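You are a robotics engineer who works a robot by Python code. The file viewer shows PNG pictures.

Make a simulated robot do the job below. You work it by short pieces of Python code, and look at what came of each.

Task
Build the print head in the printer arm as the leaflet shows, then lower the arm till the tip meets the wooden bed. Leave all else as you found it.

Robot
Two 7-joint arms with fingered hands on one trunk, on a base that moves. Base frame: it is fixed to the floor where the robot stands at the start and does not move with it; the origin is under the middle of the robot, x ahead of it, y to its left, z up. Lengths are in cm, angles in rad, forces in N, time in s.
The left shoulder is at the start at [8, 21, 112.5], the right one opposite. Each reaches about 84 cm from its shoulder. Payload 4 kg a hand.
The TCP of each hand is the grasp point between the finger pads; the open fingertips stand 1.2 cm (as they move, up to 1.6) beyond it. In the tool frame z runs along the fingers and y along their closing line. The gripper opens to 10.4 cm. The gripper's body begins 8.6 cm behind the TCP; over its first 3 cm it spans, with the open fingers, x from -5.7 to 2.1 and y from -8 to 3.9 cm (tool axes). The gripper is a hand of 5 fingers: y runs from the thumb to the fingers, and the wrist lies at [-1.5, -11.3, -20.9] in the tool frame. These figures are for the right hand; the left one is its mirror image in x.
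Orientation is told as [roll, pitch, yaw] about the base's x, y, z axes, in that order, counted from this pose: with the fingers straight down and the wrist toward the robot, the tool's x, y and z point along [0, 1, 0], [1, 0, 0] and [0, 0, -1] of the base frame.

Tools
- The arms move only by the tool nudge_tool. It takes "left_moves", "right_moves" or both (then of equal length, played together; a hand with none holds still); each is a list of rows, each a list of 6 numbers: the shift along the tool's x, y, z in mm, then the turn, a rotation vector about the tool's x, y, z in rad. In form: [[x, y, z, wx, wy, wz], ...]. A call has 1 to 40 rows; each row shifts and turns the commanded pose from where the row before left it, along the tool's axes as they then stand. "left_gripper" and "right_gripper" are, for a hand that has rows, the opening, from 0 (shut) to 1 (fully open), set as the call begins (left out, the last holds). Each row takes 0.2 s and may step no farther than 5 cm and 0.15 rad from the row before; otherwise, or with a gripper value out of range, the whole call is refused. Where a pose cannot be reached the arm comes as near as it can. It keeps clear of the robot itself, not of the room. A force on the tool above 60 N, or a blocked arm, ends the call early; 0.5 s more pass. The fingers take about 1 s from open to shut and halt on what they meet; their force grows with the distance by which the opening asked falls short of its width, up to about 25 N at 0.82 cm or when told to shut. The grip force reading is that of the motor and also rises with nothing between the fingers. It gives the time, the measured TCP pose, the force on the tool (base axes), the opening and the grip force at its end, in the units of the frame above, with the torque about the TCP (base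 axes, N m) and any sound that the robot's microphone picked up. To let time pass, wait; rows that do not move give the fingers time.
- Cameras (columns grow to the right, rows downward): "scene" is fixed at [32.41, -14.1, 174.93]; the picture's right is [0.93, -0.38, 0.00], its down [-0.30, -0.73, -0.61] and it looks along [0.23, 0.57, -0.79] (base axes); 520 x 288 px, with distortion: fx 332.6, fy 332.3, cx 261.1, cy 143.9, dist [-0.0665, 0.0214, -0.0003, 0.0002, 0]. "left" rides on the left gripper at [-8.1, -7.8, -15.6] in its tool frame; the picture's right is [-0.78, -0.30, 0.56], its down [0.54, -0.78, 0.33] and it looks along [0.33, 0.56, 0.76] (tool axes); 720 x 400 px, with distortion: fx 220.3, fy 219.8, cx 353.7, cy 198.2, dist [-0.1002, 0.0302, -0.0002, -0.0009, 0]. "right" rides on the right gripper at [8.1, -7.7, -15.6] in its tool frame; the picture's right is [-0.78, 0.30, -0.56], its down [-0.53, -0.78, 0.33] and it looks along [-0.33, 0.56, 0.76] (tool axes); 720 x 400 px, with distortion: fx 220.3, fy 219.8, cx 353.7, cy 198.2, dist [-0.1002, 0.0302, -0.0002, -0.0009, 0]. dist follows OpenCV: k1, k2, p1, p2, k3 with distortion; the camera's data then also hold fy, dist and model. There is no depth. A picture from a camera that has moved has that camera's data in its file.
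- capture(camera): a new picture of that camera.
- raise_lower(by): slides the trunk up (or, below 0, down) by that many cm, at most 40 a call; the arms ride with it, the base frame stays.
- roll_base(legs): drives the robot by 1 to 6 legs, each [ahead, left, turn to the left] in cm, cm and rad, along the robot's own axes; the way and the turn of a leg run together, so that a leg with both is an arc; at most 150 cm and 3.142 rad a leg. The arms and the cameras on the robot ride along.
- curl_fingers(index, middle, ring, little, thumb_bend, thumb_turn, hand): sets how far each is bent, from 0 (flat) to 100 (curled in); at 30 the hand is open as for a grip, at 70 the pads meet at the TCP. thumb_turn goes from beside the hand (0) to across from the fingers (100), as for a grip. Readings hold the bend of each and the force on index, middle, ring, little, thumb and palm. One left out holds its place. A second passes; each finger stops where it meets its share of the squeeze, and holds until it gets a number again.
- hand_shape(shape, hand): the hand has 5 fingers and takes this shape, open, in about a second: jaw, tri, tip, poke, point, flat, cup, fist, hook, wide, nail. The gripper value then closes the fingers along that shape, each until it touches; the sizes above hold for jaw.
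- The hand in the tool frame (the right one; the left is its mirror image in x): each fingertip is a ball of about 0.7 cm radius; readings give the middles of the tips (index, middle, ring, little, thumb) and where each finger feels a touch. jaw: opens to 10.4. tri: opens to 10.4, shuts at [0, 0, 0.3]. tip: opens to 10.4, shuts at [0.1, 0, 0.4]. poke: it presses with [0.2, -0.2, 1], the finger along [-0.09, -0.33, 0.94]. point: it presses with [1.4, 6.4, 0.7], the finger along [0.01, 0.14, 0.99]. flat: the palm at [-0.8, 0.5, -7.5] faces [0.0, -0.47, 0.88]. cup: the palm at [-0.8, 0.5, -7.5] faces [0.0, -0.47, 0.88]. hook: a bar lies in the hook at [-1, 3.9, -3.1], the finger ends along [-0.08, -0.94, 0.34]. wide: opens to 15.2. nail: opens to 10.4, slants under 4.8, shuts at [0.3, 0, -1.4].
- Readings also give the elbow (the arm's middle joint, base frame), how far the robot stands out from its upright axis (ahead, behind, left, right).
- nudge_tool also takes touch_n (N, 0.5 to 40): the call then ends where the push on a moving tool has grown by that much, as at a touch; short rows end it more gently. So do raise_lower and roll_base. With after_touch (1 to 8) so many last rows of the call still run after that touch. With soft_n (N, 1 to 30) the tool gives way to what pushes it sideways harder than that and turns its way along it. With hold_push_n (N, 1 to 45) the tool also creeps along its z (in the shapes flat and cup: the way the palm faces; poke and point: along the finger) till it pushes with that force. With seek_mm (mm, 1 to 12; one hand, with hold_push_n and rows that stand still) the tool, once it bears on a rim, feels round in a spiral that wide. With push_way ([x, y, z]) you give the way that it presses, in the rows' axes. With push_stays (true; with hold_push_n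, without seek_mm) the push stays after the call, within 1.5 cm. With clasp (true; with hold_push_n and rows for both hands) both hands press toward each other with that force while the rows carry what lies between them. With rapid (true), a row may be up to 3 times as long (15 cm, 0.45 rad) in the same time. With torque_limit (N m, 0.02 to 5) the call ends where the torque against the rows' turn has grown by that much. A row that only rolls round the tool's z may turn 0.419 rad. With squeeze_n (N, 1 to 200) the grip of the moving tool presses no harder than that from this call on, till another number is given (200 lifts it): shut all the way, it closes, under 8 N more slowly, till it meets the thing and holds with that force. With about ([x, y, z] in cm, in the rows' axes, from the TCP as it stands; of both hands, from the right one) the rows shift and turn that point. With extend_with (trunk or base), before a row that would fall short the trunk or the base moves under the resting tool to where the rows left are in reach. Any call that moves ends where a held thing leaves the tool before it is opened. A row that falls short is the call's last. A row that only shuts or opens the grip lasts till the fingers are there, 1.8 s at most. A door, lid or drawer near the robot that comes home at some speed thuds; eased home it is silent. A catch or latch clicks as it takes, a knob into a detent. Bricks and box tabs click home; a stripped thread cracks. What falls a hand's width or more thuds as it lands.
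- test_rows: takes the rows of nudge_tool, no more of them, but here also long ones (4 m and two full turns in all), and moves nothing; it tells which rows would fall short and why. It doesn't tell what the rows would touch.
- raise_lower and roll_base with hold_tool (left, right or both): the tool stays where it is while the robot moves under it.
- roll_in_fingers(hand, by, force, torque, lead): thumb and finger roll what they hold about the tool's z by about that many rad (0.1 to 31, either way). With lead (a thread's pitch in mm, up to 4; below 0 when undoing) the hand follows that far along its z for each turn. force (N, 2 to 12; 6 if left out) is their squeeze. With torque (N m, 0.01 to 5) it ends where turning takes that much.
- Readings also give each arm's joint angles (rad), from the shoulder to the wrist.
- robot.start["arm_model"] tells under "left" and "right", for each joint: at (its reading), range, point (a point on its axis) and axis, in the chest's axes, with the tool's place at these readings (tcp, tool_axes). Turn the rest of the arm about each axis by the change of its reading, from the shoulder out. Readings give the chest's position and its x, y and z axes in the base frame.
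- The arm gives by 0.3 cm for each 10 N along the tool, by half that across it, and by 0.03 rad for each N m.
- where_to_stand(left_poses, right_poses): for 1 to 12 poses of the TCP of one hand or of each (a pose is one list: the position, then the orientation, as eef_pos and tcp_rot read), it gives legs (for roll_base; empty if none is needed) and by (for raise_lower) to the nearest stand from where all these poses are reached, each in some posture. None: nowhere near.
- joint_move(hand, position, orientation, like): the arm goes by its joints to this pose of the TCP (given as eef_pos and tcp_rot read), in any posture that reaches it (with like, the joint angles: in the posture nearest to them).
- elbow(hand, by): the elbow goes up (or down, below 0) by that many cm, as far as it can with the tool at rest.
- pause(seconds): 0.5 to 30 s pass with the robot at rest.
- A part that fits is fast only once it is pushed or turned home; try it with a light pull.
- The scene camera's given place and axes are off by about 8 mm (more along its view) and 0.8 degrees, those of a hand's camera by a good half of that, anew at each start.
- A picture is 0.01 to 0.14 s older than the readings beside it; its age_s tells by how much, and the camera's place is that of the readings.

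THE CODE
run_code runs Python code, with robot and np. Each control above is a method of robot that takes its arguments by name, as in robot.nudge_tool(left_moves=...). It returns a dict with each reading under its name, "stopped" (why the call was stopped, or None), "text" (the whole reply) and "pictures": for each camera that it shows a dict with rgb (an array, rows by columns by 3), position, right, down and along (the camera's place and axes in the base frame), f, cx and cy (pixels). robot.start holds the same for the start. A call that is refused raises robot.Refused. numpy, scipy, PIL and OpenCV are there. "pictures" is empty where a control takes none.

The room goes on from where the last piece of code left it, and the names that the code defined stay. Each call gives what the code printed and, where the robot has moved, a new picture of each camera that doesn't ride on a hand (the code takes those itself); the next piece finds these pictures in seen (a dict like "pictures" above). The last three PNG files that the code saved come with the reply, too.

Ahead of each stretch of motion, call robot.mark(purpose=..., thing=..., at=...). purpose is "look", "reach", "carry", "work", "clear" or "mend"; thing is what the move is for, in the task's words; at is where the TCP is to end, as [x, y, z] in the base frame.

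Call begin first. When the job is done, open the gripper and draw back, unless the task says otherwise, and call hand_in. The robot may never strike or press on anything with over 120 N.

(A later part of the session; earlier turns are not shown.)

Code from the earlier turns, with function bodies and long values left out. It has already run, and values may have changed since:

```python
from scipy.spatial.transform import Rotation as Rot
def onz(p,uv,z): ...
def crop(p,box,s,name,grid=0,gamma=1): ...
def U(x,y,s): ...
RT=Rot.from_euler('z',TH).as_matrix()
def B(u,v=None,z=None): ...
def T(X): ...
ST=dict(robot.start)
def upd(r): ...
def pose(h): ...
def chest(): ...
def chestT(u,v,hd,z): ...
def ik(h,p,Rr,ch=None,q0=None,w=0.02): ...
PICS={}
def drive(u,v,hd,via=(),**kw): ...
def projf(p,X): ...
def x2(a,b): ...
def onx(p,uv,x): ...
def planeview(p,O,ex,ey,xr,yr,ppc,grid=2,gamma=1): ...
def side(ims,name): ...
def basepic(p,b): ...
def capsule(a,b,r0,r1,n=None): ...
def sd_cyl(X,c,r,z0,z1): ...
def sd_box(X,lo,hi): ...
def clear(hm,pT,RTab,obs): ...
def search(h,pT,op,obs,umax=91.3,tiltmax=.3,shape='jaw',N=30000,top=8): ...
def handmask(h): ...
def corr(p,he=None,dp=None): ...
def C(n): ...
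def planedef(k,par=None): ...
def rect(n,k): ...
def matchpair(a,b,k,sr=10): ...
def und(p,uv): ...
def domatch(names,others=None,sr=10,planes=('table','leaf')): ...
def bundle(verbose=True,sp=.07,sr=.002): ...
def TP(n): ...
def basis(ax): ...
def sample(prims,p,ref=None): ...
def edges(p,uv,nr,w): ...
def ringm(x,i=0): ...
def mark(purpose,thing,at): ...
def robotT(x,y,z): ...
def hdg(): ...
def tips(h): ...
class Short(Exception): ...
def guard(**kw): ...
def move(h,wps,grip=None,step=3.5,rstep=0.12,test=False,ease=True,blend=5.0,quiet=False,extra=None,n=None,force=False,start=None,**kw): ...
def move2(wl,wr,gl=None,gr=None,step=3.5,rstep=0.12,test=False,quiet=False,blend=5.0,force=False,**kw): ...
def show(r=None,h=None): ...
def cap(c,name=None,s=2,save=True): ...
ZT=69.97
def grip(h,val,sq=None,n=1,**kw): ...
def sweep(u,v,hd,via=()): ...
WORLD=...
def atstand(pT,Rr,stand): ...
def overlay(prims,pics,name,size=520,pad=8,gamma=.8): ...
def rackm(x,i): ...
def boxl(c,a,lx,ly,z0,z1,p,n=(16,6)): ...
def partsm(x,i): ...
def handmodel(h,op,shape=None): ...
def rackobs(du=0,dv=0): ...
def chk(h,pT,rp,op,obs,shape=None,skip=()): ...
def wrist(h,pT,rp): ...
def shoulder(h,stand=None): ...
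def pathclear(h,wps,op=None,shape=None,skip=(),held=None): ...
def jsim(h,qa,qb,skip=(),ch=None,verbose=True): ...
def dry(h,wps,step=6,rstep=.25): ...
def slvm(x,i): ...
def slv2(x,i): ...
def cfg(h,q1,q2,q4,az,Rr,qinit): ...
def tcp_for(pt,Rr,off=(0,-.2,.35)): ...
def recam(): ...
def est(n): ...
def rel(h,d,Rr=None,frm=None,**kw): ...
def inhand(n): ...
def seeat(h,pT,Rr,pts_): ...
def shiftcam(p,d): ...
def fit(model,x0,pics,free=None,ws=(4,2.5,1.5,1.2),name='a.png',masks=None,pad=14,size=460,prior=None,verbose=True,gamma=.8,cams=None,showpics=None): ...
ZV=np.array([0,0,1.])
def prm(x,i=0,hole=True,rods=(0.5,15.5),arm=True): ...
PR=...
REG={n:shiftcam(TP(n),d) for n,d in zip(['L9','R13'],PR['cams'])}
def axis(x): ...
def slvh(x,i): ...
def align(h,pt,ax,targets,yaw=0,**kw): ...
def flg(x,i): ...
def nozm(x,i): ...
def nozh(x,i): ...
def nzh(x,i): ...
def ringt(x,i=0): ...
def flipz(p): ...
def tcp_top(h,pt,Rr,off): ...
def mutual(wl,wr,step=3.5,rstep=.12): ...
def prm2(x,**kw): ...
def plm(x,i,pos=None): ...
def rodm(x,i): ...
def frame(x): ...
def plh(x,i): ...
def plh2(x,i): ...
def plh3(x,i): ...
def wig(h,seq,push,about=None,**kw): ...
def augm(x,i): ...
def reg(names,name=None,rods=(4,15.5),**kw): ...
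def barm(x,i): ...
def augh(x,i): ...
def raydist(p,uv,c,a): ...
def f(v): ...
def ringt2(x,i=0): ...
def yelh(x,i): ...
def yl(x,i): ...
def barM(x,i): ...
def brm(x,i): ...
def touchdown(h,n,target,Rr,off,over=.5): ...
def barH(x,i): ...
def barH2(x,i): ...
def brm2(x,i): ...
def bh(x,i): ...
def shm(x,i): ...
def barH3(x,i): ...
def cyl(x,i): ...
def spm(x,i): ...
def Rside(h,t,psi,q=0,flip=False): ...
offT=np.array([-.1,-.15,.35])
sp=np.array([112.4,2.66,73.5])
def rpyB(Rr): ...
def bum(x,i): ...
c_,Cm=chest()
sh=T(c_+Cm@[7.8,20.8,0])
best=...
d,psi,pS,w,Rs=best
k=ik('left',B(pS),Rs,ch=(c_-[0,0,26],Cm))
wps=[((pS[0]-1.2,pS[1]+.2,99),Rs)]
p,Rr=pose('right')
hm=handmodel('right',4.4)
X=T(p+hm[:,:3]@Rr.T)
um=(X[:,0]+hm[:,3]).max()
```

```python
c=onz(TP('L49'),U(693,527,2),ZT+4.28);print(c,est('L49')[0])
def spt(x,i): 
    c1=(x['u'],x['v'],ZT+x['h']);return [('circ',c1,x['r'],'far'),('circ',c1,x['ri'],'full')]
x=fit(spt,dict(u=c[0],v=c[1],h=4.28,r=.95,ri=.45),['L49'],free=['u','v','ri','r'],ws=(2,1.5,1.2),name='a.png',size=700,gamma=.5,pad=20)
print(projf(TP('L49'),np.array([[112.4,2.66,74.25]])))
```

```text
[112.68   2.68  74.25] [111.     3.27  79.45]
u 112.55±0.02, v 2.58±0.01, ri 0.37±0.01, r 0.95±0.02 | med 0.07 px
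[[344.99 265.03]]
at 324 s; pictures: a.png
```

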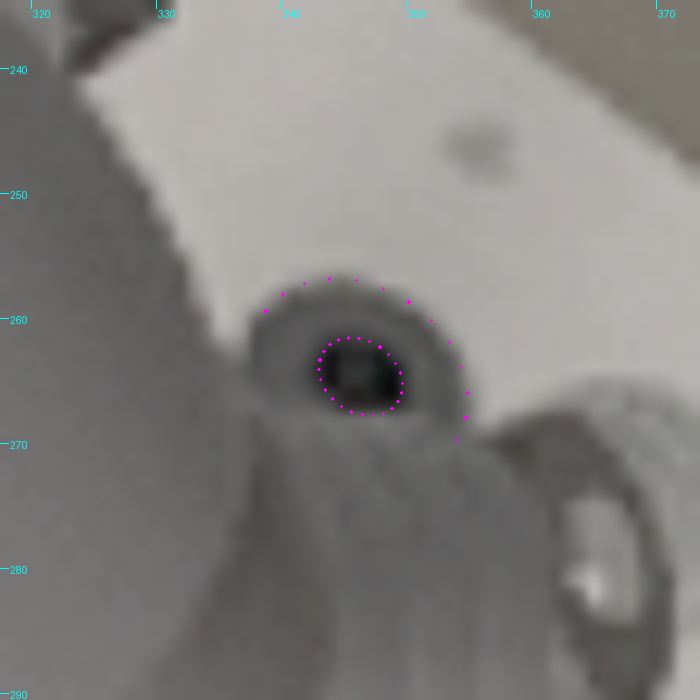

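```python
pe,Re=est('L49');offT=np.array([-.1,-.15,.38]);tg=tcp_for((112.55,2.58,73.5),Re,offT);d=tg-pe;print(d)
r=rel('left',[d[0],d[1],0],step=.8)
dz=tg[2]-T(pose('left')[0])[2]+.1
r=upd(robot.raise_lower(by=float(dz),touch_n=3));show(r,'left')
cap('left','L50',save=False)
x=fit(spt,x,['L50'],free=['u','v'],ws=(3,2,1.5,1.2),name='a.png',size=800,gamma=.5,pad=35)
pe,Re=est('L50');ft=np.array(ST['left_fingertips']);print(ft[[0,4]],T(B(pe)+Re@ft[[0,4]].mean(0)),'spacer in tool',Re.T@(B(x['u'],x['v'],73.5)-B(pe)))
```

```text
[ 1.33 -0.35 -5.84]
left [112.35   2.89  79.47] rpy [-1.068, -0.127, 0.925] F [ 0.5 -0.   0.3] open 4.63 ff [0.1, 0.1, 0.1, 0.0, 0.0, 0.1] q [1.41, 1.39, -0.8, 0.22, 0.06, -0.39, 1.93] elb [60. 11. 86.]
 t 324.4 base [ 8.8 15.3] -1.423 chest z 92.94
   stops so far : 1
left [112.38   2.87  73.66] rpy [-1.066, -0.127, 0.923] F [-0.  -0.8  0.1] open 4.63 ff [0.1, 0.0, 0.1, 0.0, 0.0, 0.0] q [1.41, 1.39, -0.82, 0.22, 0.06, -0.39, 1.94] elb [60. 11. 81.]
 t 328.7 base [ 8.8 15.3] -1.423 chest z 87.23
   stops so far : 1
u 112.57±0.01, v 2.51±0.02 | med 0.21 px
[[-0.01  3.11  0.42]
 [-0.09 -3.19  0.29]] [112.6    2.67  73.43] spacer in tool [-0.16 -0.18  0.38]
at 329 s; pictures: scene, a.png
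```

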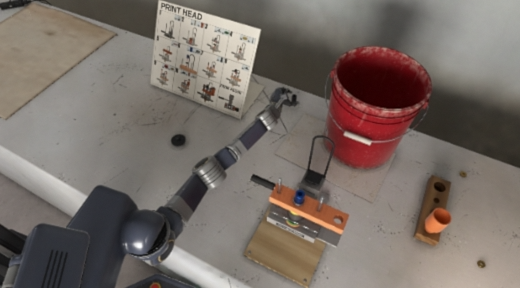

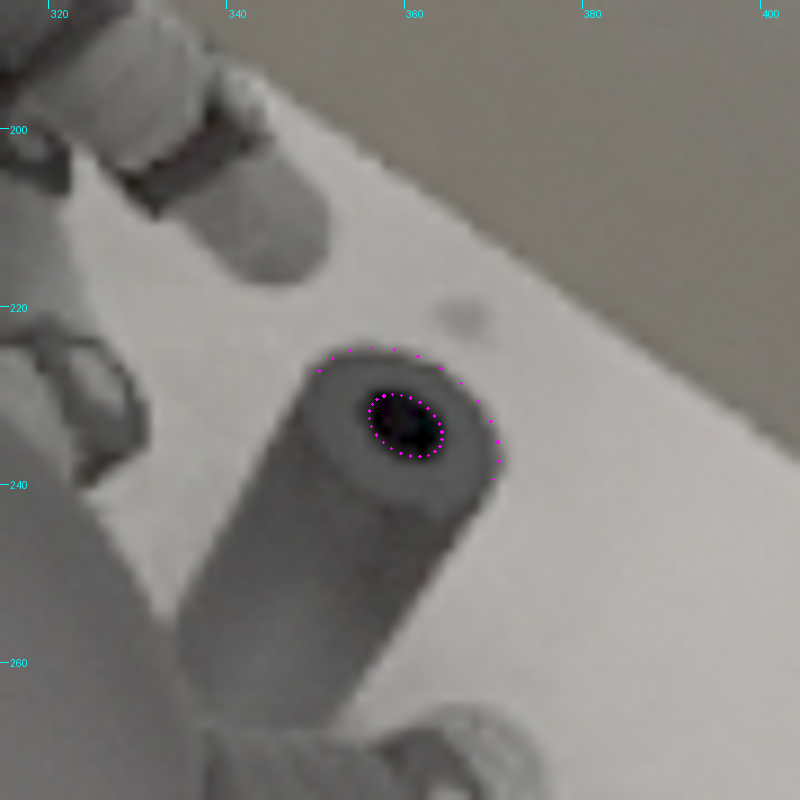

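```python
r=grip('left',0,sq=6.5,n=2)
cap('left','L51',save=False)
x2=fit(spt,x,['L51'],free=['u','v'],ws=(3,2,1.5,1.2),name='a.png',size=800,gamma=.5,pad=35)
```

```text
left [112.38   2.89  73.66] rpy [-1.066, -0.127, 0.924] F [ 0.8  1.  -0.3] open 1.21 ff [7.2, 0.0, 0.0, 0.0, 7.1, 0.0] q [1.41, 1.39, -0.82, 0.22, 0.06, -0.39, 1.94] elb [60. 11. 81.]
 t 330.6 base [ 8.8 15.3] -1.423 chest z 87.23
   left_mean force : [-0.08, 0.13, 0.01]
   left_touch : [[-0.14, 0.94, 0.54], None, None, None, [0.15, -1.06, 0.31]]
   right_mean force : [0.06, -0.04, -0.09]
   stops so far : 1
   tips [[-0.1, 1.41, 0.49], [0.82, -0.28, -5.33], [2.49, -0.7, -6.07], [3.6, -0.63, -6.73], [-0.03, -1.67, 0.33]]
u 112.66±0.02, v 2.60±0.01 | med 0.24 px
at 331 s; pictures: scene, a.png
```

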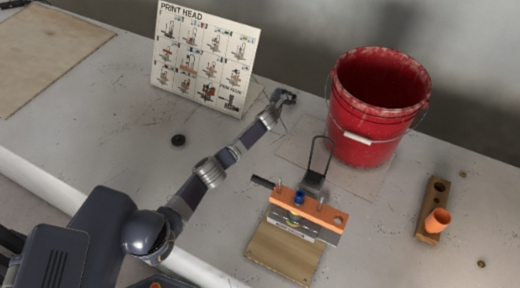

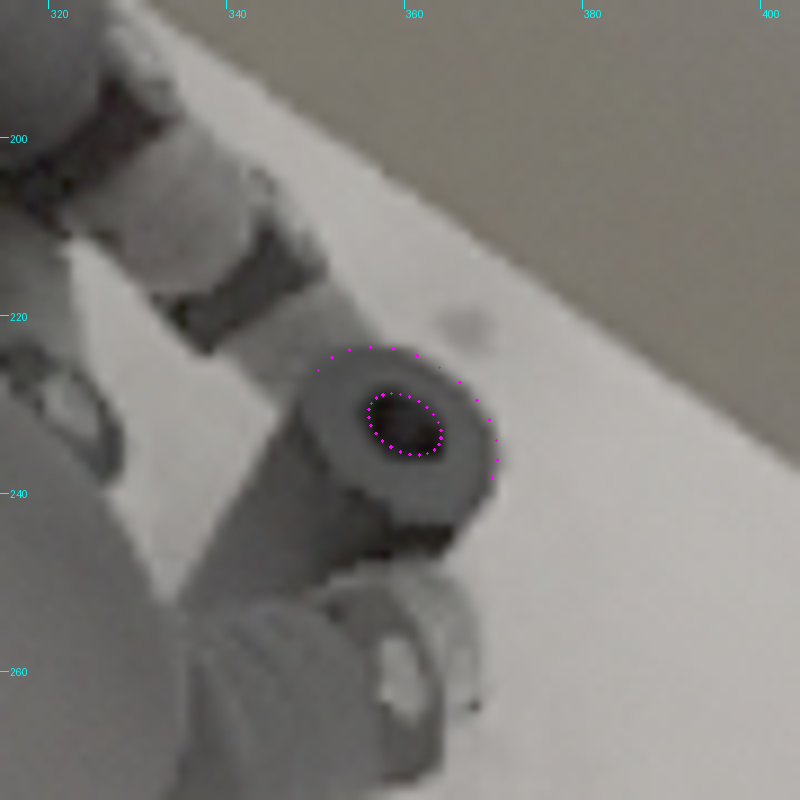

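```python
pe,Re=est('L51');offS=Re.T@(B(x2['u'],x2['v'],ZT)-B(pe));axS=Re.T@ZV;print(offS,axS)
mark('carry','far black spacer',(57,-15.4,98))
r=upd(robot.raise_lower(by=25.2));show(r,'left')
cap('left','L52',save=False)
side([crop(PICS[n],(310,190,400,280),7,'/tmp/x.jpg',gamma=.5,grid=20) for n in('L51','L52')],'a.png')
for psi in np.arange(-1.6,-.1,.2):
    Rr=Rside('left',.5,psi,.15);p=tcp_for((57.11,-15.66,94.3),Rr,offS);p2=p+[0,0,9]
    k=ik('left',B(p),Rr,ch=chestT(5,15.4,-1.018,112.4),q0=[.8,1.5,-1.3,1.6,.5,-1,2]);k2=ik('left',B(p2),Rr,q0=k[0])
    print(round(psi,1),chk('left',p,Rr,3.5,WORLD,'tip'),k[0],round(k[1],2),k[2],'| now',k2[0],round(k2[1],2))
```

```text
[ 2.9  -0.52  2.11] [-0.87  0.13 -0.48]
left [112.36   2.67  98.7 ] rpy [-1.066, -0.127, 0.924] F [0.1 0.7 0.1] open 1.26 ff [6.7, 0.1, 0.1, 0.0, 6.8, 0.0] q [1.41, 1.39, -0.81, 0.23, 0.06, -0.39, 1.94] elb [ 60.  11. 105.]
 t 334.3 base [ 8.8 15.3] -1.423 chest z 112.29
   left_touch : [[-0.06, 0.86, 0.5], None, None, None, [0.0, -1.07, 0.36]]
   stops so far : 1
-1.6 {'rodL': 1.3, 'bar': 2.4} [ 1.52  1.08 -1.64  2.12  0.19 -0.82  2.12] 0.0 [49.17 34.23 98.6 ] | now [ 1.86  0.64 -0.81  2.44  0.73 -1.42  1.34] 0.0
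-1.4 {'rodL': 1.3, 'bar': 2.4} [ 1.37  1.07 -1.66  2.16 -0.03 -1.17  2.34] 0.0 [50.87 30.65 98.16] | now [ 1.86  0.82 -1.07  2.52  0.4  -1.52  1.76] 0.0
-1.2 {'rodL': 1.3, 'bar': 2.4} [ 1.16  1.09 -1.67  2.15 -0.13 -1.52  2.51] 0.0 [53.   25.49 98.89] | now [ 1.71  1.19 -1.29  2.54  0.23 -1.8   2.29] 0.0
-1.0 {'rodL': 1.3, 'bar': 2.4} [ 0.95  1.12 -1.63  2.07 -0.15 -1.83  2.63] 0.0 [53.91 19.7  99.44] | now [ 1.    0.62 -0.8   2.47 -0.57 -2.    1.64] 0.0
-0.8 {'rodL': 1.3, 'bar': 2.4, 'coup': 2.9} [ 0.72  0.86 -1.37  1.95 -0.46 -2.    2.42] 0.0 [48.93 14.93 92.66] | now [ 0.58  0.57 -0.55  2.35 -1.   -2.    1.56] 0.0
-0.6 {'rodL': 1.3, 'bar': 2.4, 'brg': 2.8, 'coup': 2.4} [ 0.35  0.64 -0.91  1.79 -0.87 -2.    2.23] 0.0 [41.15 10.32 87.75] | now [ 0.31  0.58 -0.36  2.2  -1.29 -2.    1.59] 0.0
-0.4 {'rodL': 1.3, 'shaft': 2.7, 'bar': 2.4, 'brg': 2.5, 'coup': 2.0} [-0.03  0.62 -0.47  1.6  -1.15 -2.    2.21] 0.0 [35.75  6.21 87.11] | now [ 0.11  0.63 -0.16  2.03 -1.51 -2.    1.67] 0.0
-0.2 {'rodL': 1.3, 'shaft': 2.4, 'bar': 2.4, 'brg': 2.3, 'coup': 1.7} [-0.31  0.7  -0.08  1.4  -1.39 -2.    2.27] 0.0 [31.36  2.34 88.33] | now [-0.05  0.7   0.05  1.85 -1.7  -1.99  1.77] 0.0
at 334 s; pictures: scene, a.png
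```

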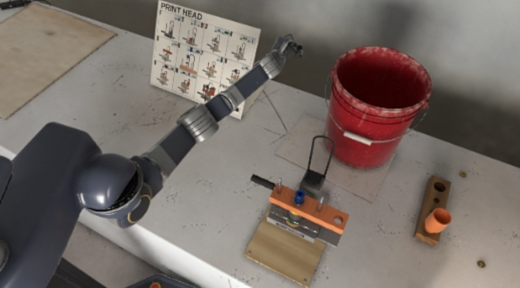

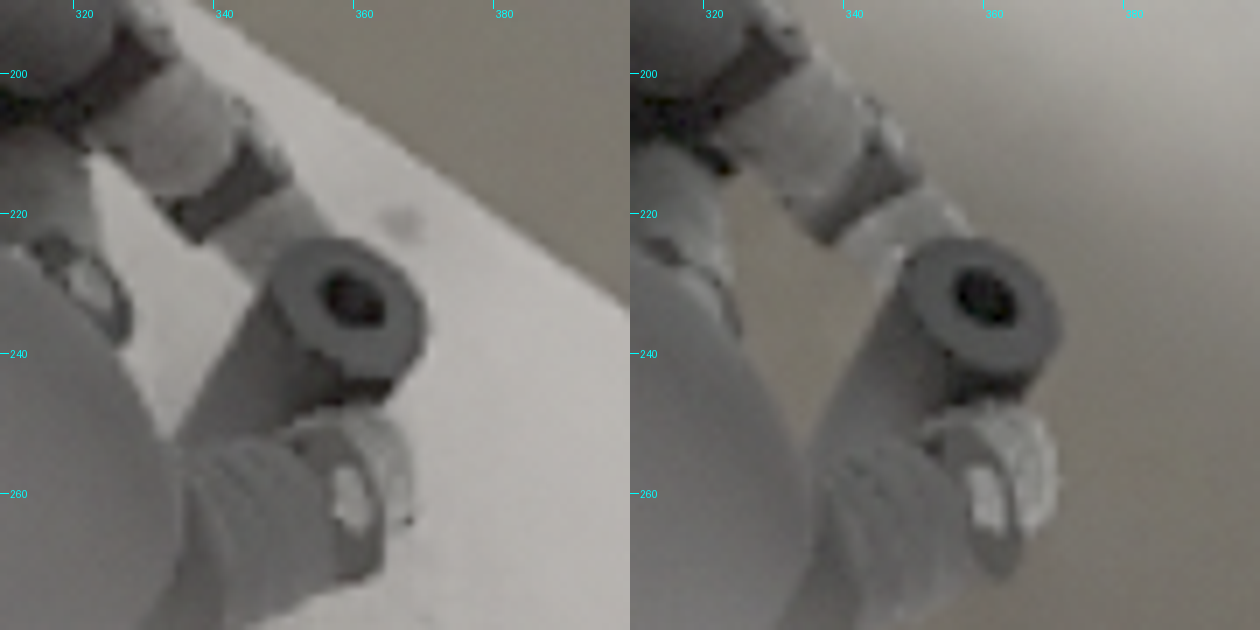

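```python
Rp=Rside('left',.5,-1.3,.15);Rm=Rside('left',.5,-1.1,.15)
held=np.array([np.r_[offS+axS*k,.95,0] for k in(1,2,3)])
wps=[((72,-6,107),Rm)]
pathclear('left',wps,op=1.9,shape='tip',held=held);print(dry('left',wps))
r=move('left',wps,step=3)
assert not r['stopped'] and ST['left_opening']>.9
r=drive(5,15.4,-1.018,hold_tool='left')
tg=tcp_for((57.11,-15.66,102.9),Rp,offS);wps=[(tg+[2,1.5,1.2],Rp),(tg,Rp)]
c=pathclear('left',wps,op=1.9,shape='tip',held=held)
if not r['stopped'] and c>.5:
    r=move('left',wps,step=2.5)
    cap('left','L53',save=False);cap('right','R59',save=False)
    side([crop(PICS['R59'],(100,0,300,200),4,'/tmp/x.jpg',gamma=.8,grid=20),crop(PICS['L53'],(280,160,480,360),4,'/tmp/x.jpg',gamma=.7,grid=20)],'a.png')
```

```text
clearance (cm, at share of path): {}
(8, 'every row is in reach')
left [ 71.73  -5.63 106.87] rpy [-1.063, -0.139, 0.395] F [-0.2  1.1  0.2] open 1.18 ff [6.5, 0.0, 0.0, 0.0, 6.6, 0.0] q [1.55, 0.55, -0.28, 2.25, 0.34, -1.48, 1.16] elb [45. 12. 86.]
 t 337.9 base [ 8.8 15.3] -1.423 chest z 112.33
   left_touch : [[-0.11, 0.83, 0.4], None, None, None, [0.0, -1.06, 0.24]]
   stops so far : 1
left [ 72.12  -5.01 106.69] rpy [-1.062, -0.136, 0.407] F [-1.   0.1 -0.1] open 1.18 ff [6.7, 0.1, 0.0, 0.1, 6.6, 0.0] q [1.04, 0.72, -0.55, 2.02, 0.11, -1.38, 1.45] elb [45. 21. 89.]
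right [ 46.93 -35.62  88.45] rpy [0.697, -0.739, -0.326] F [-0.2 -0.5 -0.2] open 4.41 ff [0.0, 0.1, 0.0, 0.1, 0.0, 0.1] q [-0.44, 1.27, 1.84, 0.6, -0.03, -1.42, -1.48] elb [ 17. -17. 104.]
 t 342.0 base [ 4.78 15.44] -1.013 chest z 112.22
   left_touch : [[-0.06, 0.75, 0.49], None, None, None, [0.05, -1.11, 0.33]]
   stops so far : 1
clearance (cm, at share of path): {'rodL': (1.0, 1.0)}
left [ 57.05 -15.29 106.85] rpy [-1.063, -0.133, 0.196] F [-1.  -0.9 -1.1] open 1.08 ff [7.2, 0.0, 0.0, 0.1, 7.1, 0.1] q [0.73, 0.69, -0.74, 2.22, -0.1, -1.59, 1.65] elb [45. 16. 88.]
 t 344.2 base [ 4.78 15.44] -1.013 chest z 112.17
   left_touch : [[-0.12, 0.82, 0.44], None, None, None, [0.04, -1.1, 0.32]]
   stops so far : 1
at 344 s; pictures: scene, a.png
```

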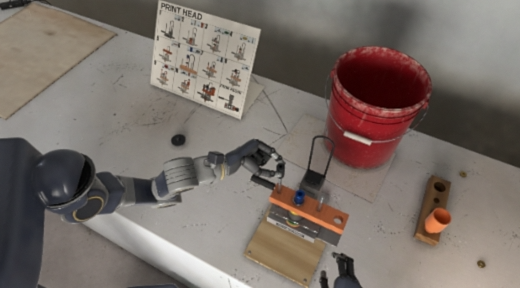

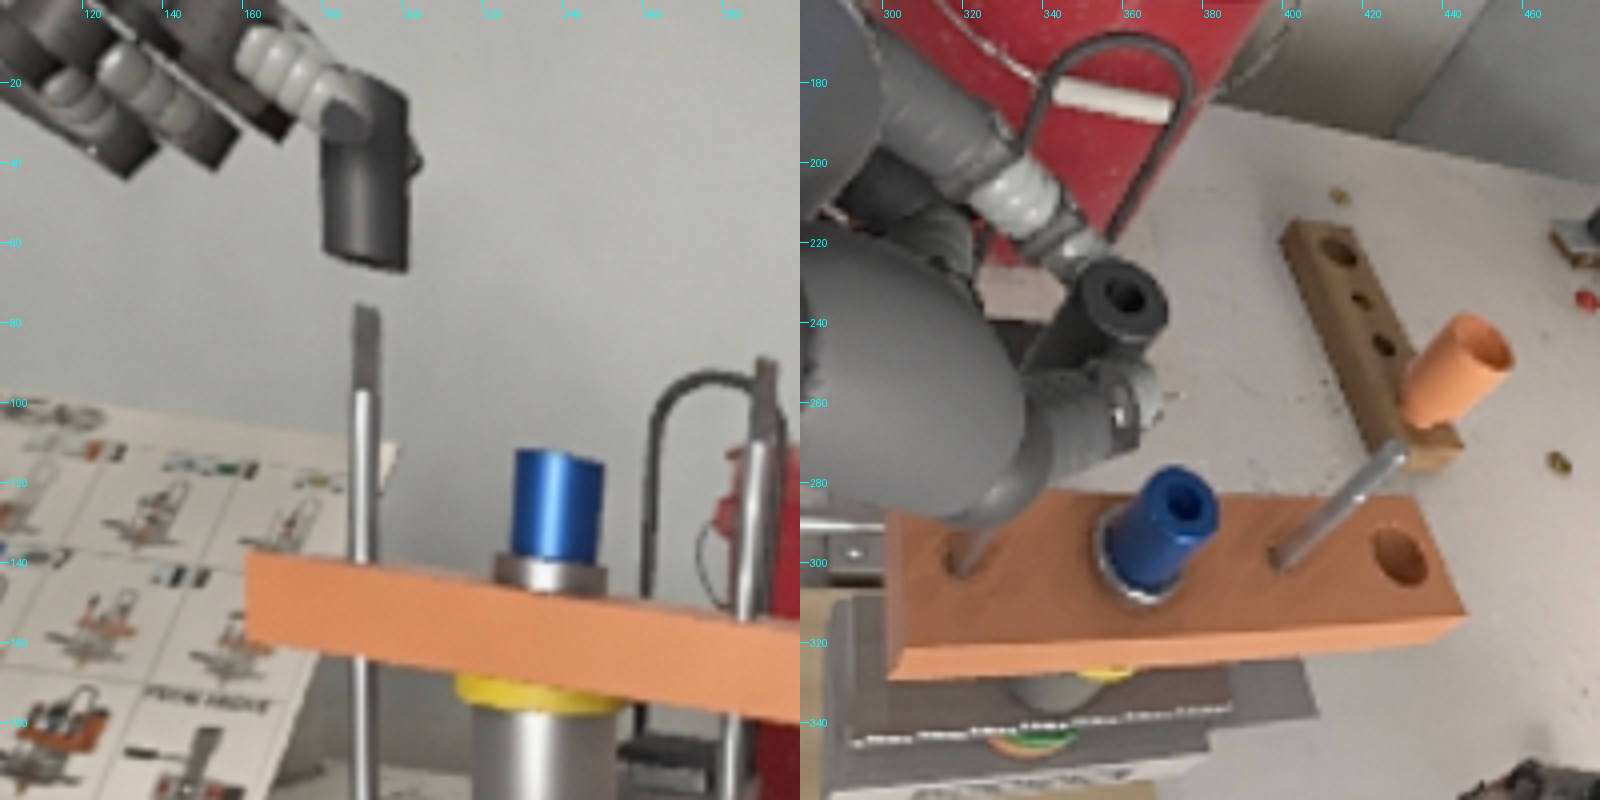

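```python
RL=np.array([57.11,-15.66]);RR=np.array([57.13,-27.22])
def seen_edges(x,p):
    f,e,z=frame(x);c=np.array([x['u'],x['v'],x['z']]);A=lambda a,b,k:c+a*2.48*f+b*e+k*2.45*z;L,Rr=7.5,-13.55;o=p['position']
    pr=[('line',A(-1,L,0),A(-1,Rr,0)),('line',A(-1,L,1),A(-1,Rr,1))]
    if o[2]>99: pr+=[('line',A(1,L,1),A(1,Rr,1)),('line',A(-1,L,1),A(1,L,1),6),('line',A(-1,Rr,1),A(1,Rr,1),6),('circ',A(0,-11.38,1),1.26,'full',z)]
    else: pr+=[('line',A(-1,L,0),A(-1,L,1),5),('line',A(-1,Rr,0),A(-1,Rr,1),5)]
    return pr
def reg2(names,name=None,coup=True,rods=(1,1),x0=None,ws=(4,2.5,1.5,1.2),extra=None,zr=(94.8,99.3)):
    ps=[TP(n) for n in names]
    def m(x,i):
        pr=prm(PR,hole=False,rods=None)+seen_edges(x,ps[i])
        for k,c in zip(rods,(RL,RR)):
            if k: pr+=[('side',np.r_[c,zr[0]],np.r_[c,zr[1]],.395),('side',np.r_[c,99.5],np.r_[c,101.7],.31)]
            if ps[i]['position'][2]<99: pr.append(('side',np.r_[c,86.8],np.r_[c,91.3],.395))
        if coup:
            c0=np.array([x['cu'],x['cv'],x['cz']-3.03]);c1=c0+[0,0,3.03];pr+=[('side',c0,c1,1.17)]+([('circ',c1,1.17,'far'),('circ',c1,.61,'full')] if ps[i]['position'][2]>102 else [('circ',c1,1.17,'near')])
        return pr+(extra(i) if extra else [])
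    x0=x0 or dict(u=57.1,v=-21.44,z=91.9,a=0.004,tx=0.0,ty=-.035,cu=57.1,cv=-21.46,cz=98.3)
    x=fit(m,x0,ps,ws=ws,masks='hand',cams=(.1,.003),prior=dict(u=.04,v=.04,z=.1,a=.005,tx=.02,ty=.03,cu=.06,cv=.06,cz=.1),name=name,size=750)
    for n,d in zip(names,x['cams']): REG[n]=shiftcam(TP(n),d)
    return x
G=reg2(['L53','R59'],name='b.png')
def sph(x,i):
    z=axis(x);c=np.array([x['u'],x['v'],x['z']]);c1=c+z*4.28
    if i==0: return [('circ',c1,.95,'full',z),('circ',c1,x['ri'],'full',z),('side',c+z*1.8,c1,.95)]
    return [('circ',c,.95,'far',z),('circ',c1,.95,'near',z),('side',c,c+z*3,.95)]
pe,Re=est('L53');c=T(B(pe)+Re@offS);a=T(Re@axS);print(c,a)
SPH=fit(sph,dict(u=c[0],v=c[1],z=c[2],tx=a[0],ty=a[1],ri=.4),[REG['L53'],REG['R59']],ws=(3,2,1.5,1.2),prior=dict(tx=.05,ty=.05),name='a.png',size=700,pad=16,gamma=.6)
```

```text
u 57.12±0.02, v -21.45±0.02, z 91.91±0.03, a 0.005±0.002, tx 0.023±0.008, ty -0.022±0.002, cu 57.11±0.04, cv -21.49±0.02, cz 98.27±0.02 | med 0.22 px
  cam offsets [[0.08, 0.06, -0.01, 0.71, -0.91, 1.52], [-0.08, -0.09, -0.14, -1.97, 1.36, 0.04]]
[ 57.02 -15.69 103.14] [-0.01 -0.    1.  ]
u 57.08±0.05, v -15.68±0.03, z 103.03±0.01, tx -0.015±0.012, ty -0.005±0.008, ri 0.44±0.01 | med 0.28 px
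at 344 s; pictures: b.png, a.png
```

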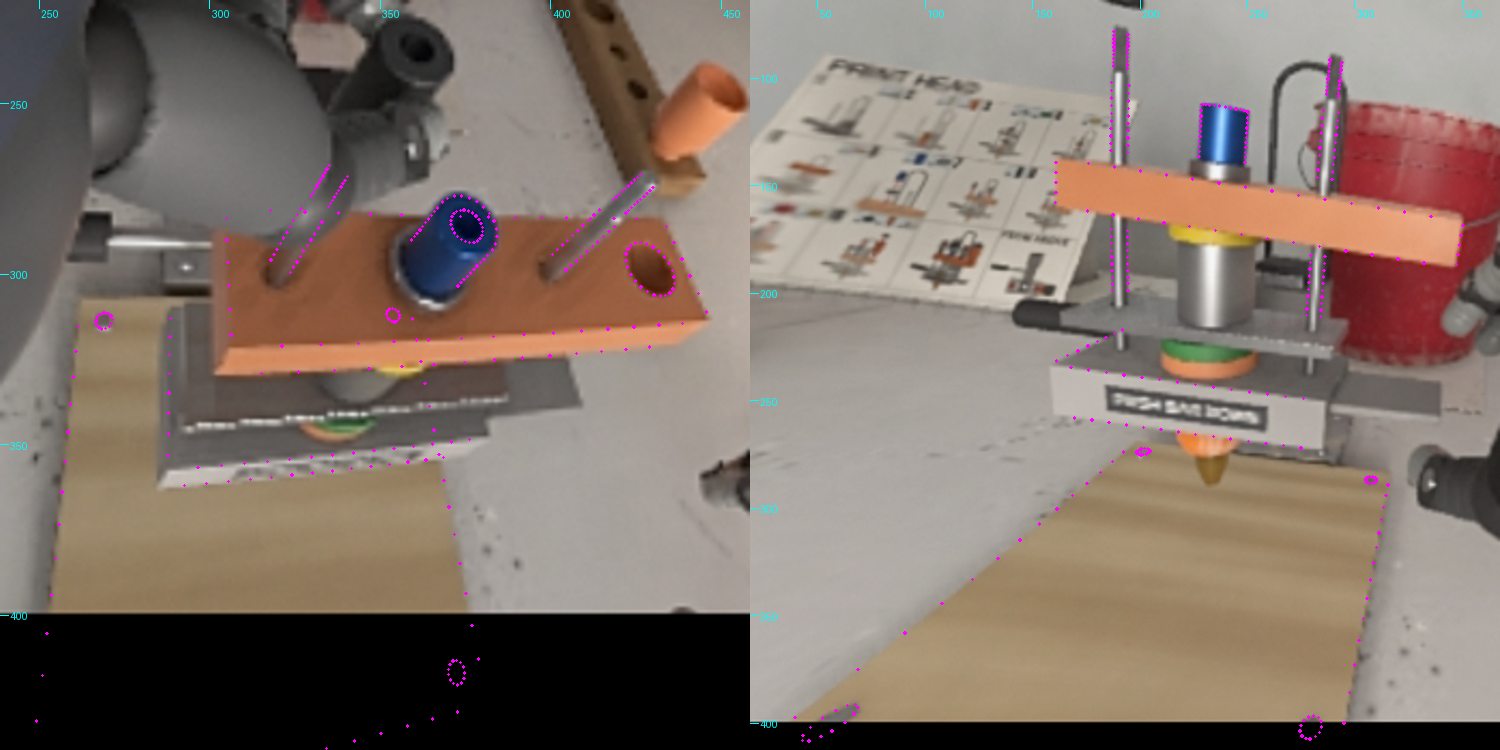

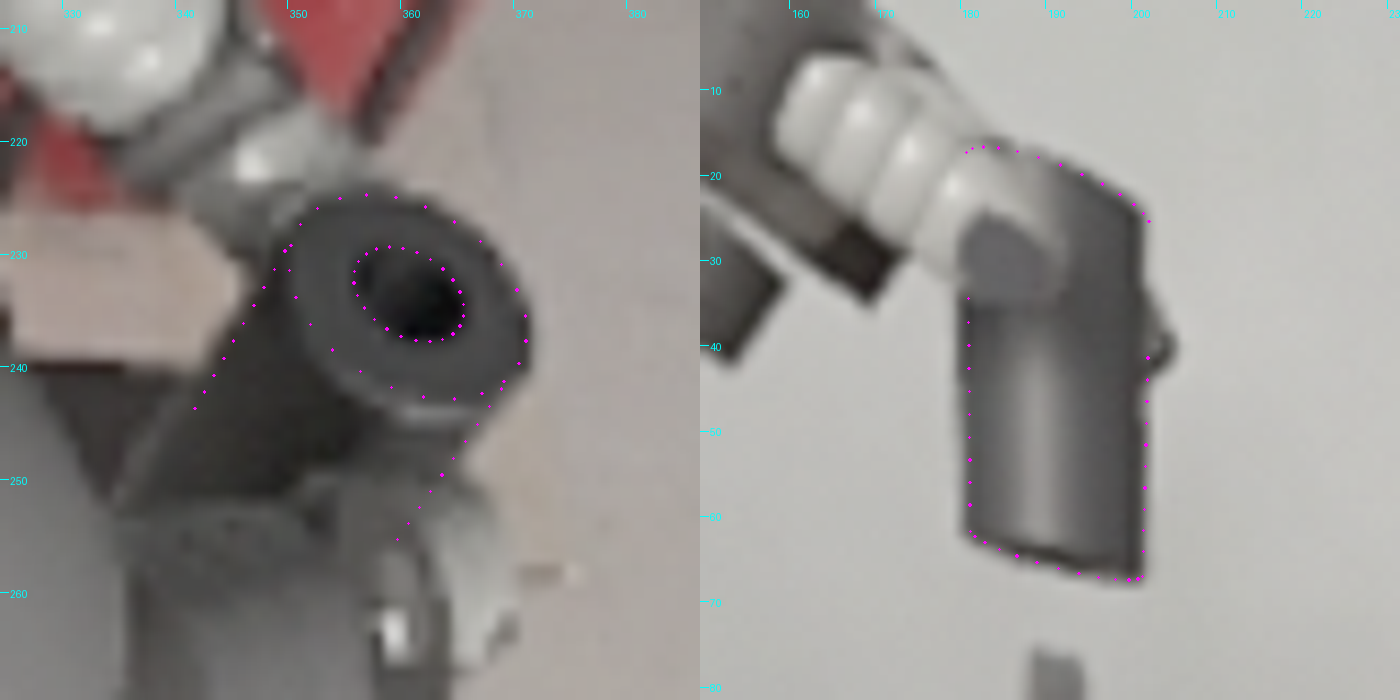

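```python
r=align('left',[57.07,-15.64,103.03],[-.01,0,1],[[57.11,-15.66,102.3],[57.11,-15.66,94.25]],step=.6,touch_n=2.5,ease=False)
cap('left','L54',save=False);cap('right','R60',save=False)
side([crop(PICS['R60'],(100,20,300,220),4,'/tmp/x.jpg',gamma=.8,grid=20),crop(PICS['L54'],(280,160,480,360),4,'/tmp/x.jpg',gamma=.7,grid=20)],'a.png')
```

```text
STOPPED: stopped in row 4 (left hand): the force on the tool changed by as much as was asked; the commanded pose now lies on the row's line, as far along as the tool got
left [ 57.1  -15.22 105.38] rpy [-1.066, -0.122, 0.198] F [ 0.1  0.2 -0.1] open 1.13 ff [7.6, 0.1, 0.0, 0.0, 7.4, 0.0] q [0.75, 0.63, -0.75, 2.22, -0.12, -1.54, 1.64] elb [44. 16. 87.]
 t 345.7 base [ 4.78 15.44] -1.013 chest z 112.17
   left_touch : [[-0.06, 0.86, 0.53], None, None, None, [-0.02, -1.05, 0.29]]
   stops so far : 1
   stopped in row 4 (left hand) : the force on the tool changed by as much as was asked; the commanded pose now lies on the row's line, as far along as the tool got
at 346 s; pictures: scene, a.png
```

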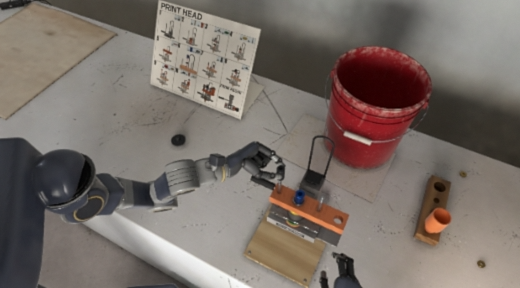

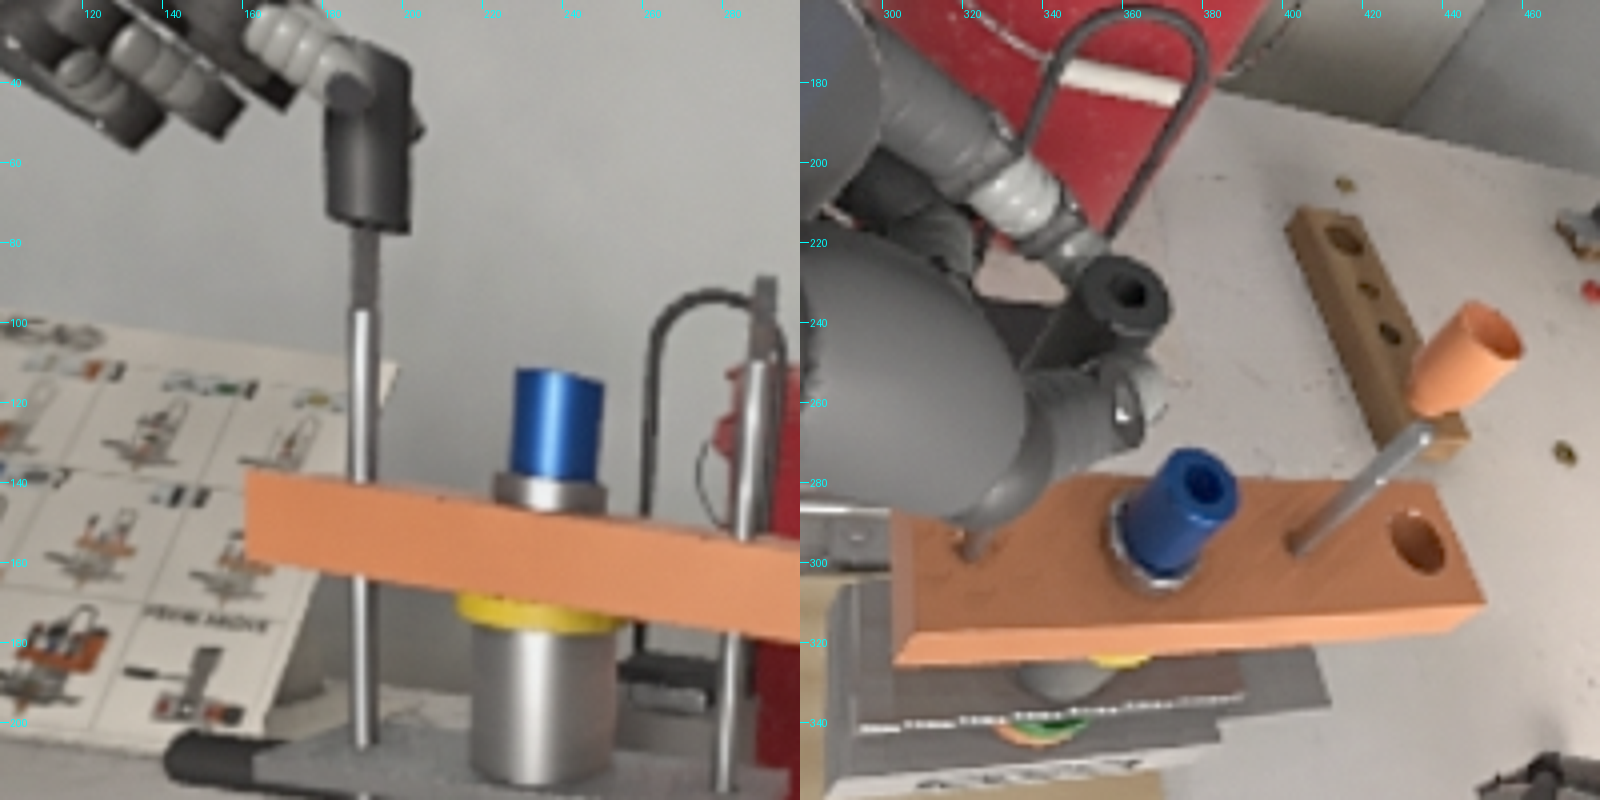

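```python
G=reg2(['L54','R60'],x0=G)
x=dict(SPH);x.update(z=101.7)
def sph2(x,i):
    z=axis(x);c=np.array([x['u'],x['v'],x['z']]);c1=c+z*4.28
    if i==0: return [('circ',c1,.95,'full',z),('circ',c1,x['ri'],'full',z),('side',c+z*.8,c1,.95)]
    return [('circ',c,.95,'near',z),('circ',c1,.95,'near',z),('side',c,c+z*3,.95),('side',c,c+z*3,.95)]
SP2=fit(sph2,x,[REG['L54'],REG['R60']],ws=(3,2,1.5,1.2),prior=dict(tx=.05,ty=.05),name='a.png',size=700,pad=16,gamma=.6)
def rodm(x,i): return [('side',(x['u'],x['v'],99.6),(x['u'],x['v'],101.3),x['r']),('side',(x['u'],x['v'],95),(x['u'],x['v'],99.2),.395)]
fit(rodm,dict(u=57.11,v=-15.66,r=.31),[REG['R60']],free=['v','r'],ws=(1.5,1.2))
print(est('L54')[0]-est('L53')[0])
```

```text
u 57.12±0.02, v -21.45±0.02, z 91.87±0.03, a 0.003±0.002, tx 0.026±0.008, ty -0.022±0.002, cu 57.12±0.04, cv -21.50±0.02, cz 98.23±0.02 | med 0.22 px
  cam offsets [[-0.06, -0.02, -0.02, 2.23, 0.19, -0.26], [-0.06, -0.05, -0.15, -1.84, 1.98, -0.83]]
u 57.19±0.03, v -15.65±0.02, z 101.94±0.01, tx -0.011±0.008, ty -0.009±0.006, ri 0.42±0.01 | med 0.25 px
v -15.65±0.01, r 0.33±0.01 | med 0.09 px
[ 0.22  0.06 -1.35]
at 346 s; pictures: a.png
```

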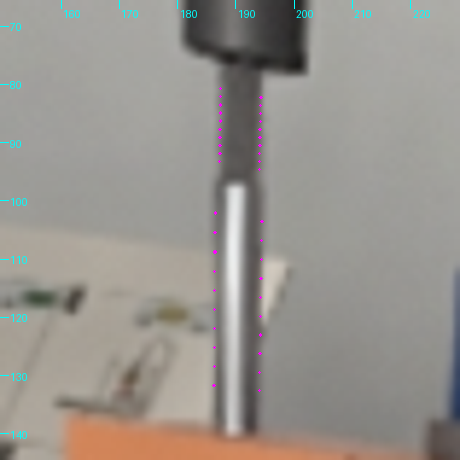

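```python
r=rel('left',[[-.05,-.01,.18],[-.11,-.02,.18],[-.11,-.02,-.5],[-.11,-.02,-7.7]],step=.5,touch_n=2.5,ease=False,blend=.01)
cap('left','L55',save=False);cap('right','R61',save=False)
side([crop(PICS['R61'],(100,20,300,220),4,'/tmp/x.jpg',gamma=.8,grid=20),crop(PICS['L55'],(280,160,480,360),4,'/tmp/x.jpg',gamma=.7,grid=20)],'a.png')
```

```text
STOPPED: stopped in row 3 (left hand): the force on the tool changed by as much as was asked; the commanded pose now lies on the row's line, as far along as the tool got
left [ 57.04 -15.3  105.28] rpy [-1.066, -0.122, 0.198] F [-0.1  0.6 -0.3] open 1.14 ff [7.5, 0.1, 0.1, 0.1, 7.6, 0.0] q [0.74, 0.63, -0.75, 2.22, -0.12, -1.54, 1.64] elb [44. 17. 87.]
 t 346.8 base [ 4.78 15.44] -1.013 chest z 112.17
   left_touch : [[-0.13, 0.94, 0.5], None, None, None, [-0.12, -1.11, 0.28]]
   stops so far : 1
   stopped in row 3 (left hand) : the force on the tool changed by as much as was asked; the commanded pose now lies on the row's line, as far along as the tool got
at 347 s; pictures: scene, a.png
```

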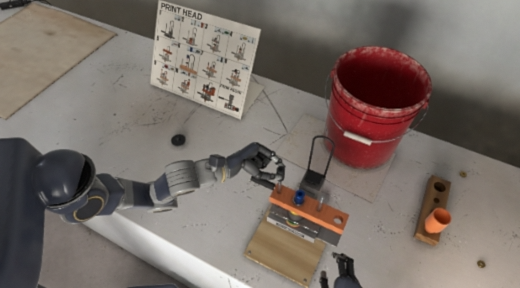

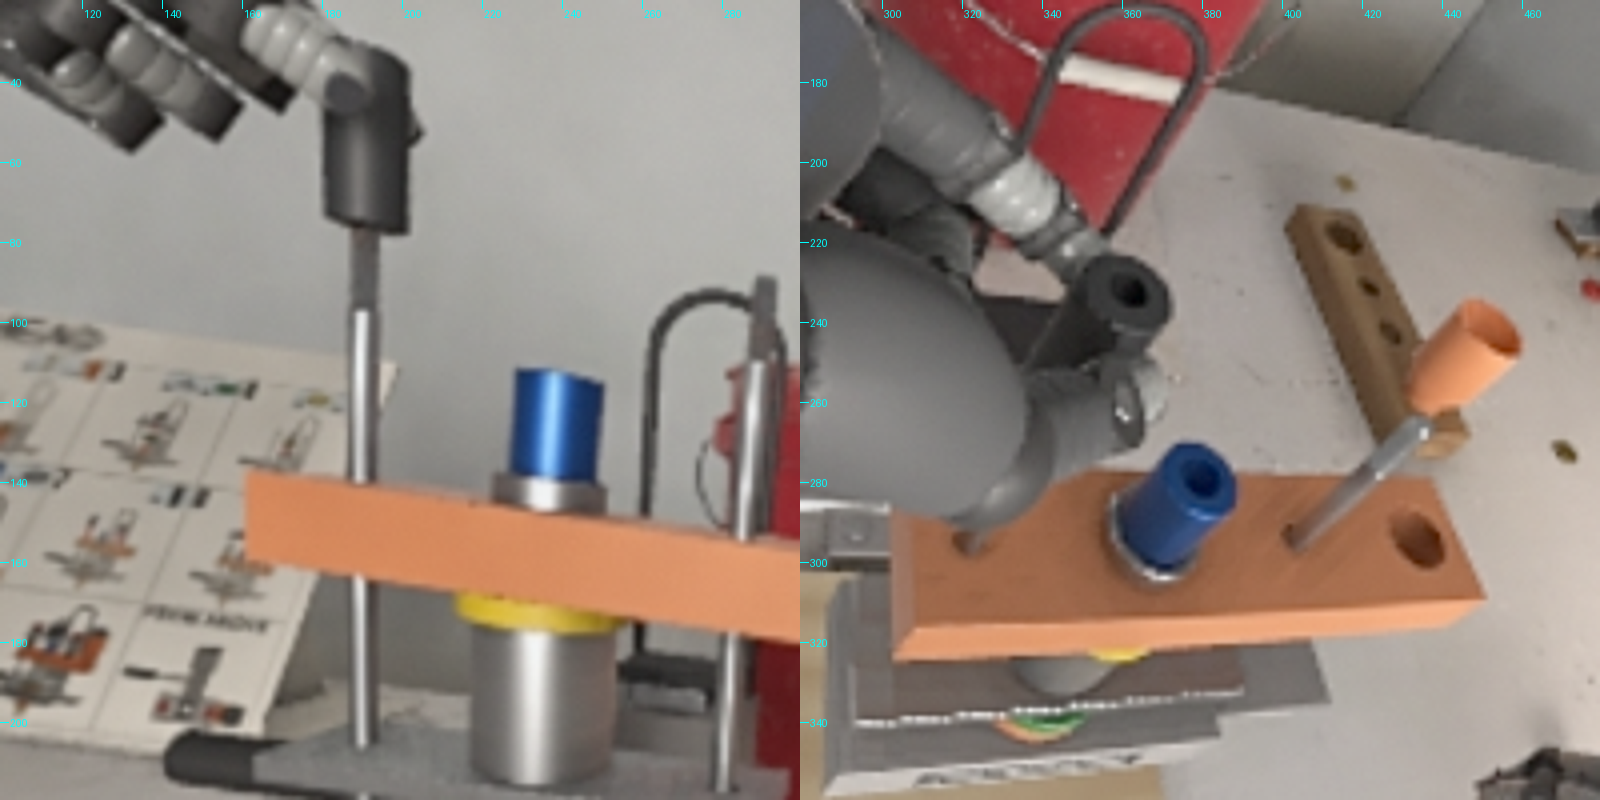

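```python
G=reg2(['L55','R61'],x0=G)
SP3=fit(sph2,SP2,[REG['L55'],REG['R61']],ws=(3,2,1.5,1.2),prior=dict(tx=.05,ty=.05),name='a.png',size=700,pad=16,gamma=.5)
side([crop(PICS[n],(172,55,212,95),12,'/tmp/x.jpg',gamma=.5,grid=10) for n in('R59','R60','R61')],'b.png')
print(est('L55')[0]-est('L54')[0], REG['L55']['position'],REG['R61']['position'])
```

```text
u 57.14±0.02, v -21.44±0.02, z 91.85±0.03, a 0.004±0.002, tx 0.034±0.008, ty -0.019±0.002, cu 57.12±0.04, cv -21.49±0.02, cz 98.22±0.02 | med 0.22 px
  cam offsets [[0.01, 0.04, 0.01, 1.35, 0.9, 0.95], [-0.06, -0.06, -0.16, -1.58, 1.86, -0.61]]
u 57.06±0.03, v -15.64±0.02, z 101.87±0.01, tx -0.005±0.008, ty -0.017±0.006, ri 0.41±0.01 | med 0.26 px
[-0.11 -0.07 -0.11] [ 46.03  -7.94 118.52] [ 30.24 -33.93  96.  ]
at 347 s; pictures: a.png, b.png
```

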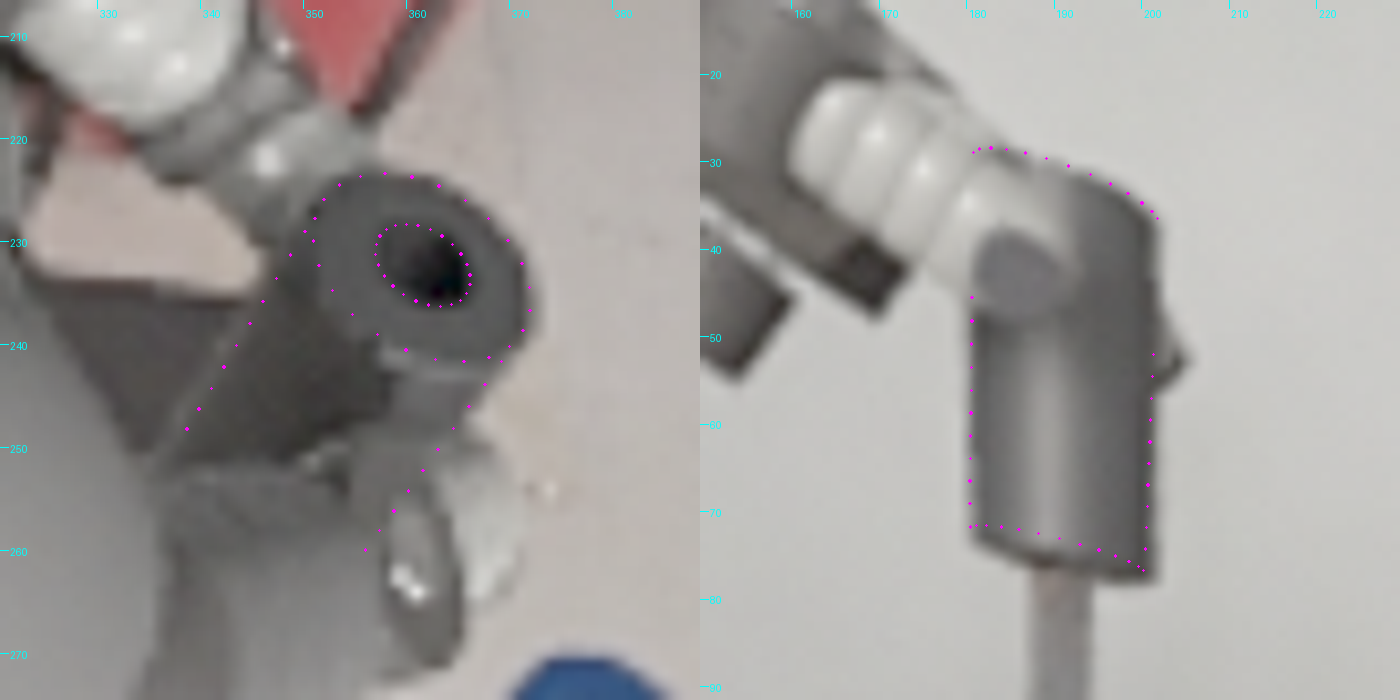

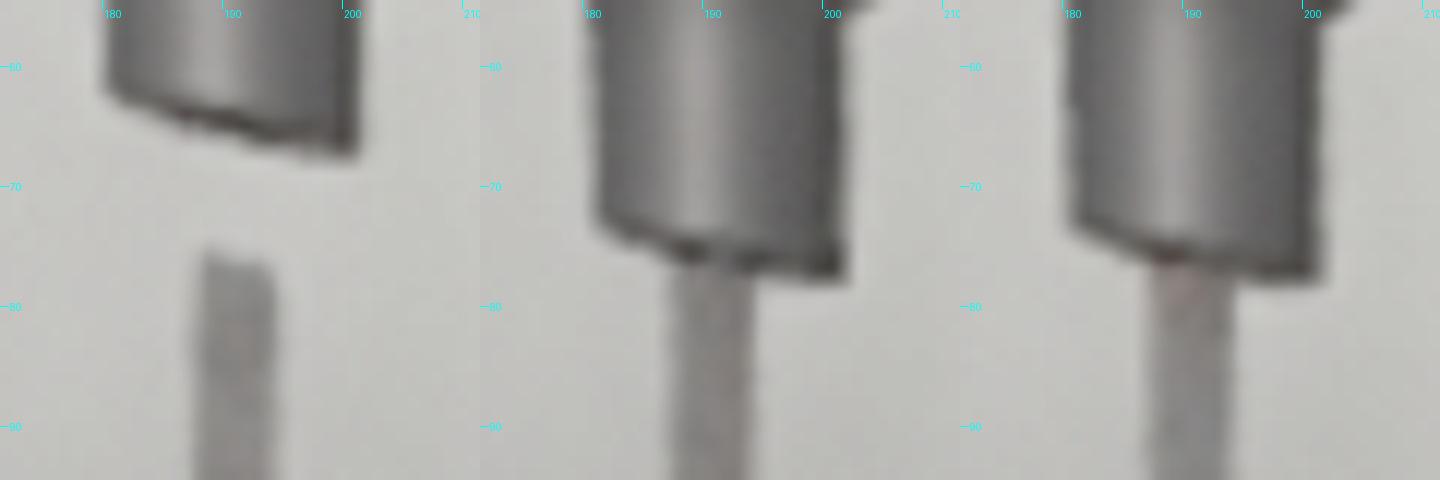

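```python
ims=[]
for n in('L50','L51','L53','L55'):
    ims.append(crop(PICS[n],(325,215,380,270),7,'/tmp/x.jpg',gamma=.45,grid=10))
side(ims,'b.png')
def sph3(x,i):
    z=axis(x);c1=np.array([x['u'],x['v'],x['z']]);c=c1-z*4.28
    return [('circ',c1,.95,'full',z),('circ',c1,x['ri'],'full',z),('side',c+z*.8,c1,.95)]
for n,p,x0 in [('L50',TP('L50'),dict(u=112.57,v=2.51,z=74.25)),('L51',TP('L51'),dict(u=112.66,v=2.6,z=74.25)),('L53',REG['L53'],dict(u=57.02,v=-15.7,z=107.3)),('L54',REG['L54'],dict(u=57.14,v=-15.69,z=106.2)),('L55',REG['L55'],dict(u=57.04,v=-15.71,z=106.15))]:
    x0.update(tx=0,ty=0,ri=.42);print(n);y=fit(sph3,x0,[p],free=['u','v','tx','ty'],ws=(2,1.5,1.2),prior=dict(tx=.03,ty=.03))
    print('   tool rpy',Rot.from_matrix(RT.T@est(n)[1]).as_matrix()[2].round(3))
cap('scene','S6',save=False);crop(PICS['S6'],(255,145,335,215),10,'a.png',gamma=.6,grid=10)
```

```text
L50
u 112.55±0.01, v 2.51±0.01, tx 0.001±0.013, ty 0.014±0.008 | med 0.24 px
   tool rpy [-0.87  0.13 -0.48]
L51
u 112.61±0.01, v 2.58±0.01, tx -0.019±0.015, ty -0.008±0.010 | med 0.24 px
   tool rpy [-0.87  0.13 -0.48]
L53
u 57.02±0.01, v -15.71±0.01, tx -0.041±0.014, ty 0.009±0.013 | med 0.25 px
   tool rpy [-0.87  0.13 -0.48]
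L54
u 57.16±0.01, v -15.70±0.01, tx -0.022±0.013, ty 0.005±0.011 | med 0.19 px
   tool rpy [-0.87  0.12 -0.48]
L55
u 57.05±0.01, v -15.71±0.01, tx -0.022±0.013, ty 0.003±0.010 | med 0.23 px
   tool rpy [-0.87  0.12 -0.48]
at 347 s; pictures: b.png, a.png
```

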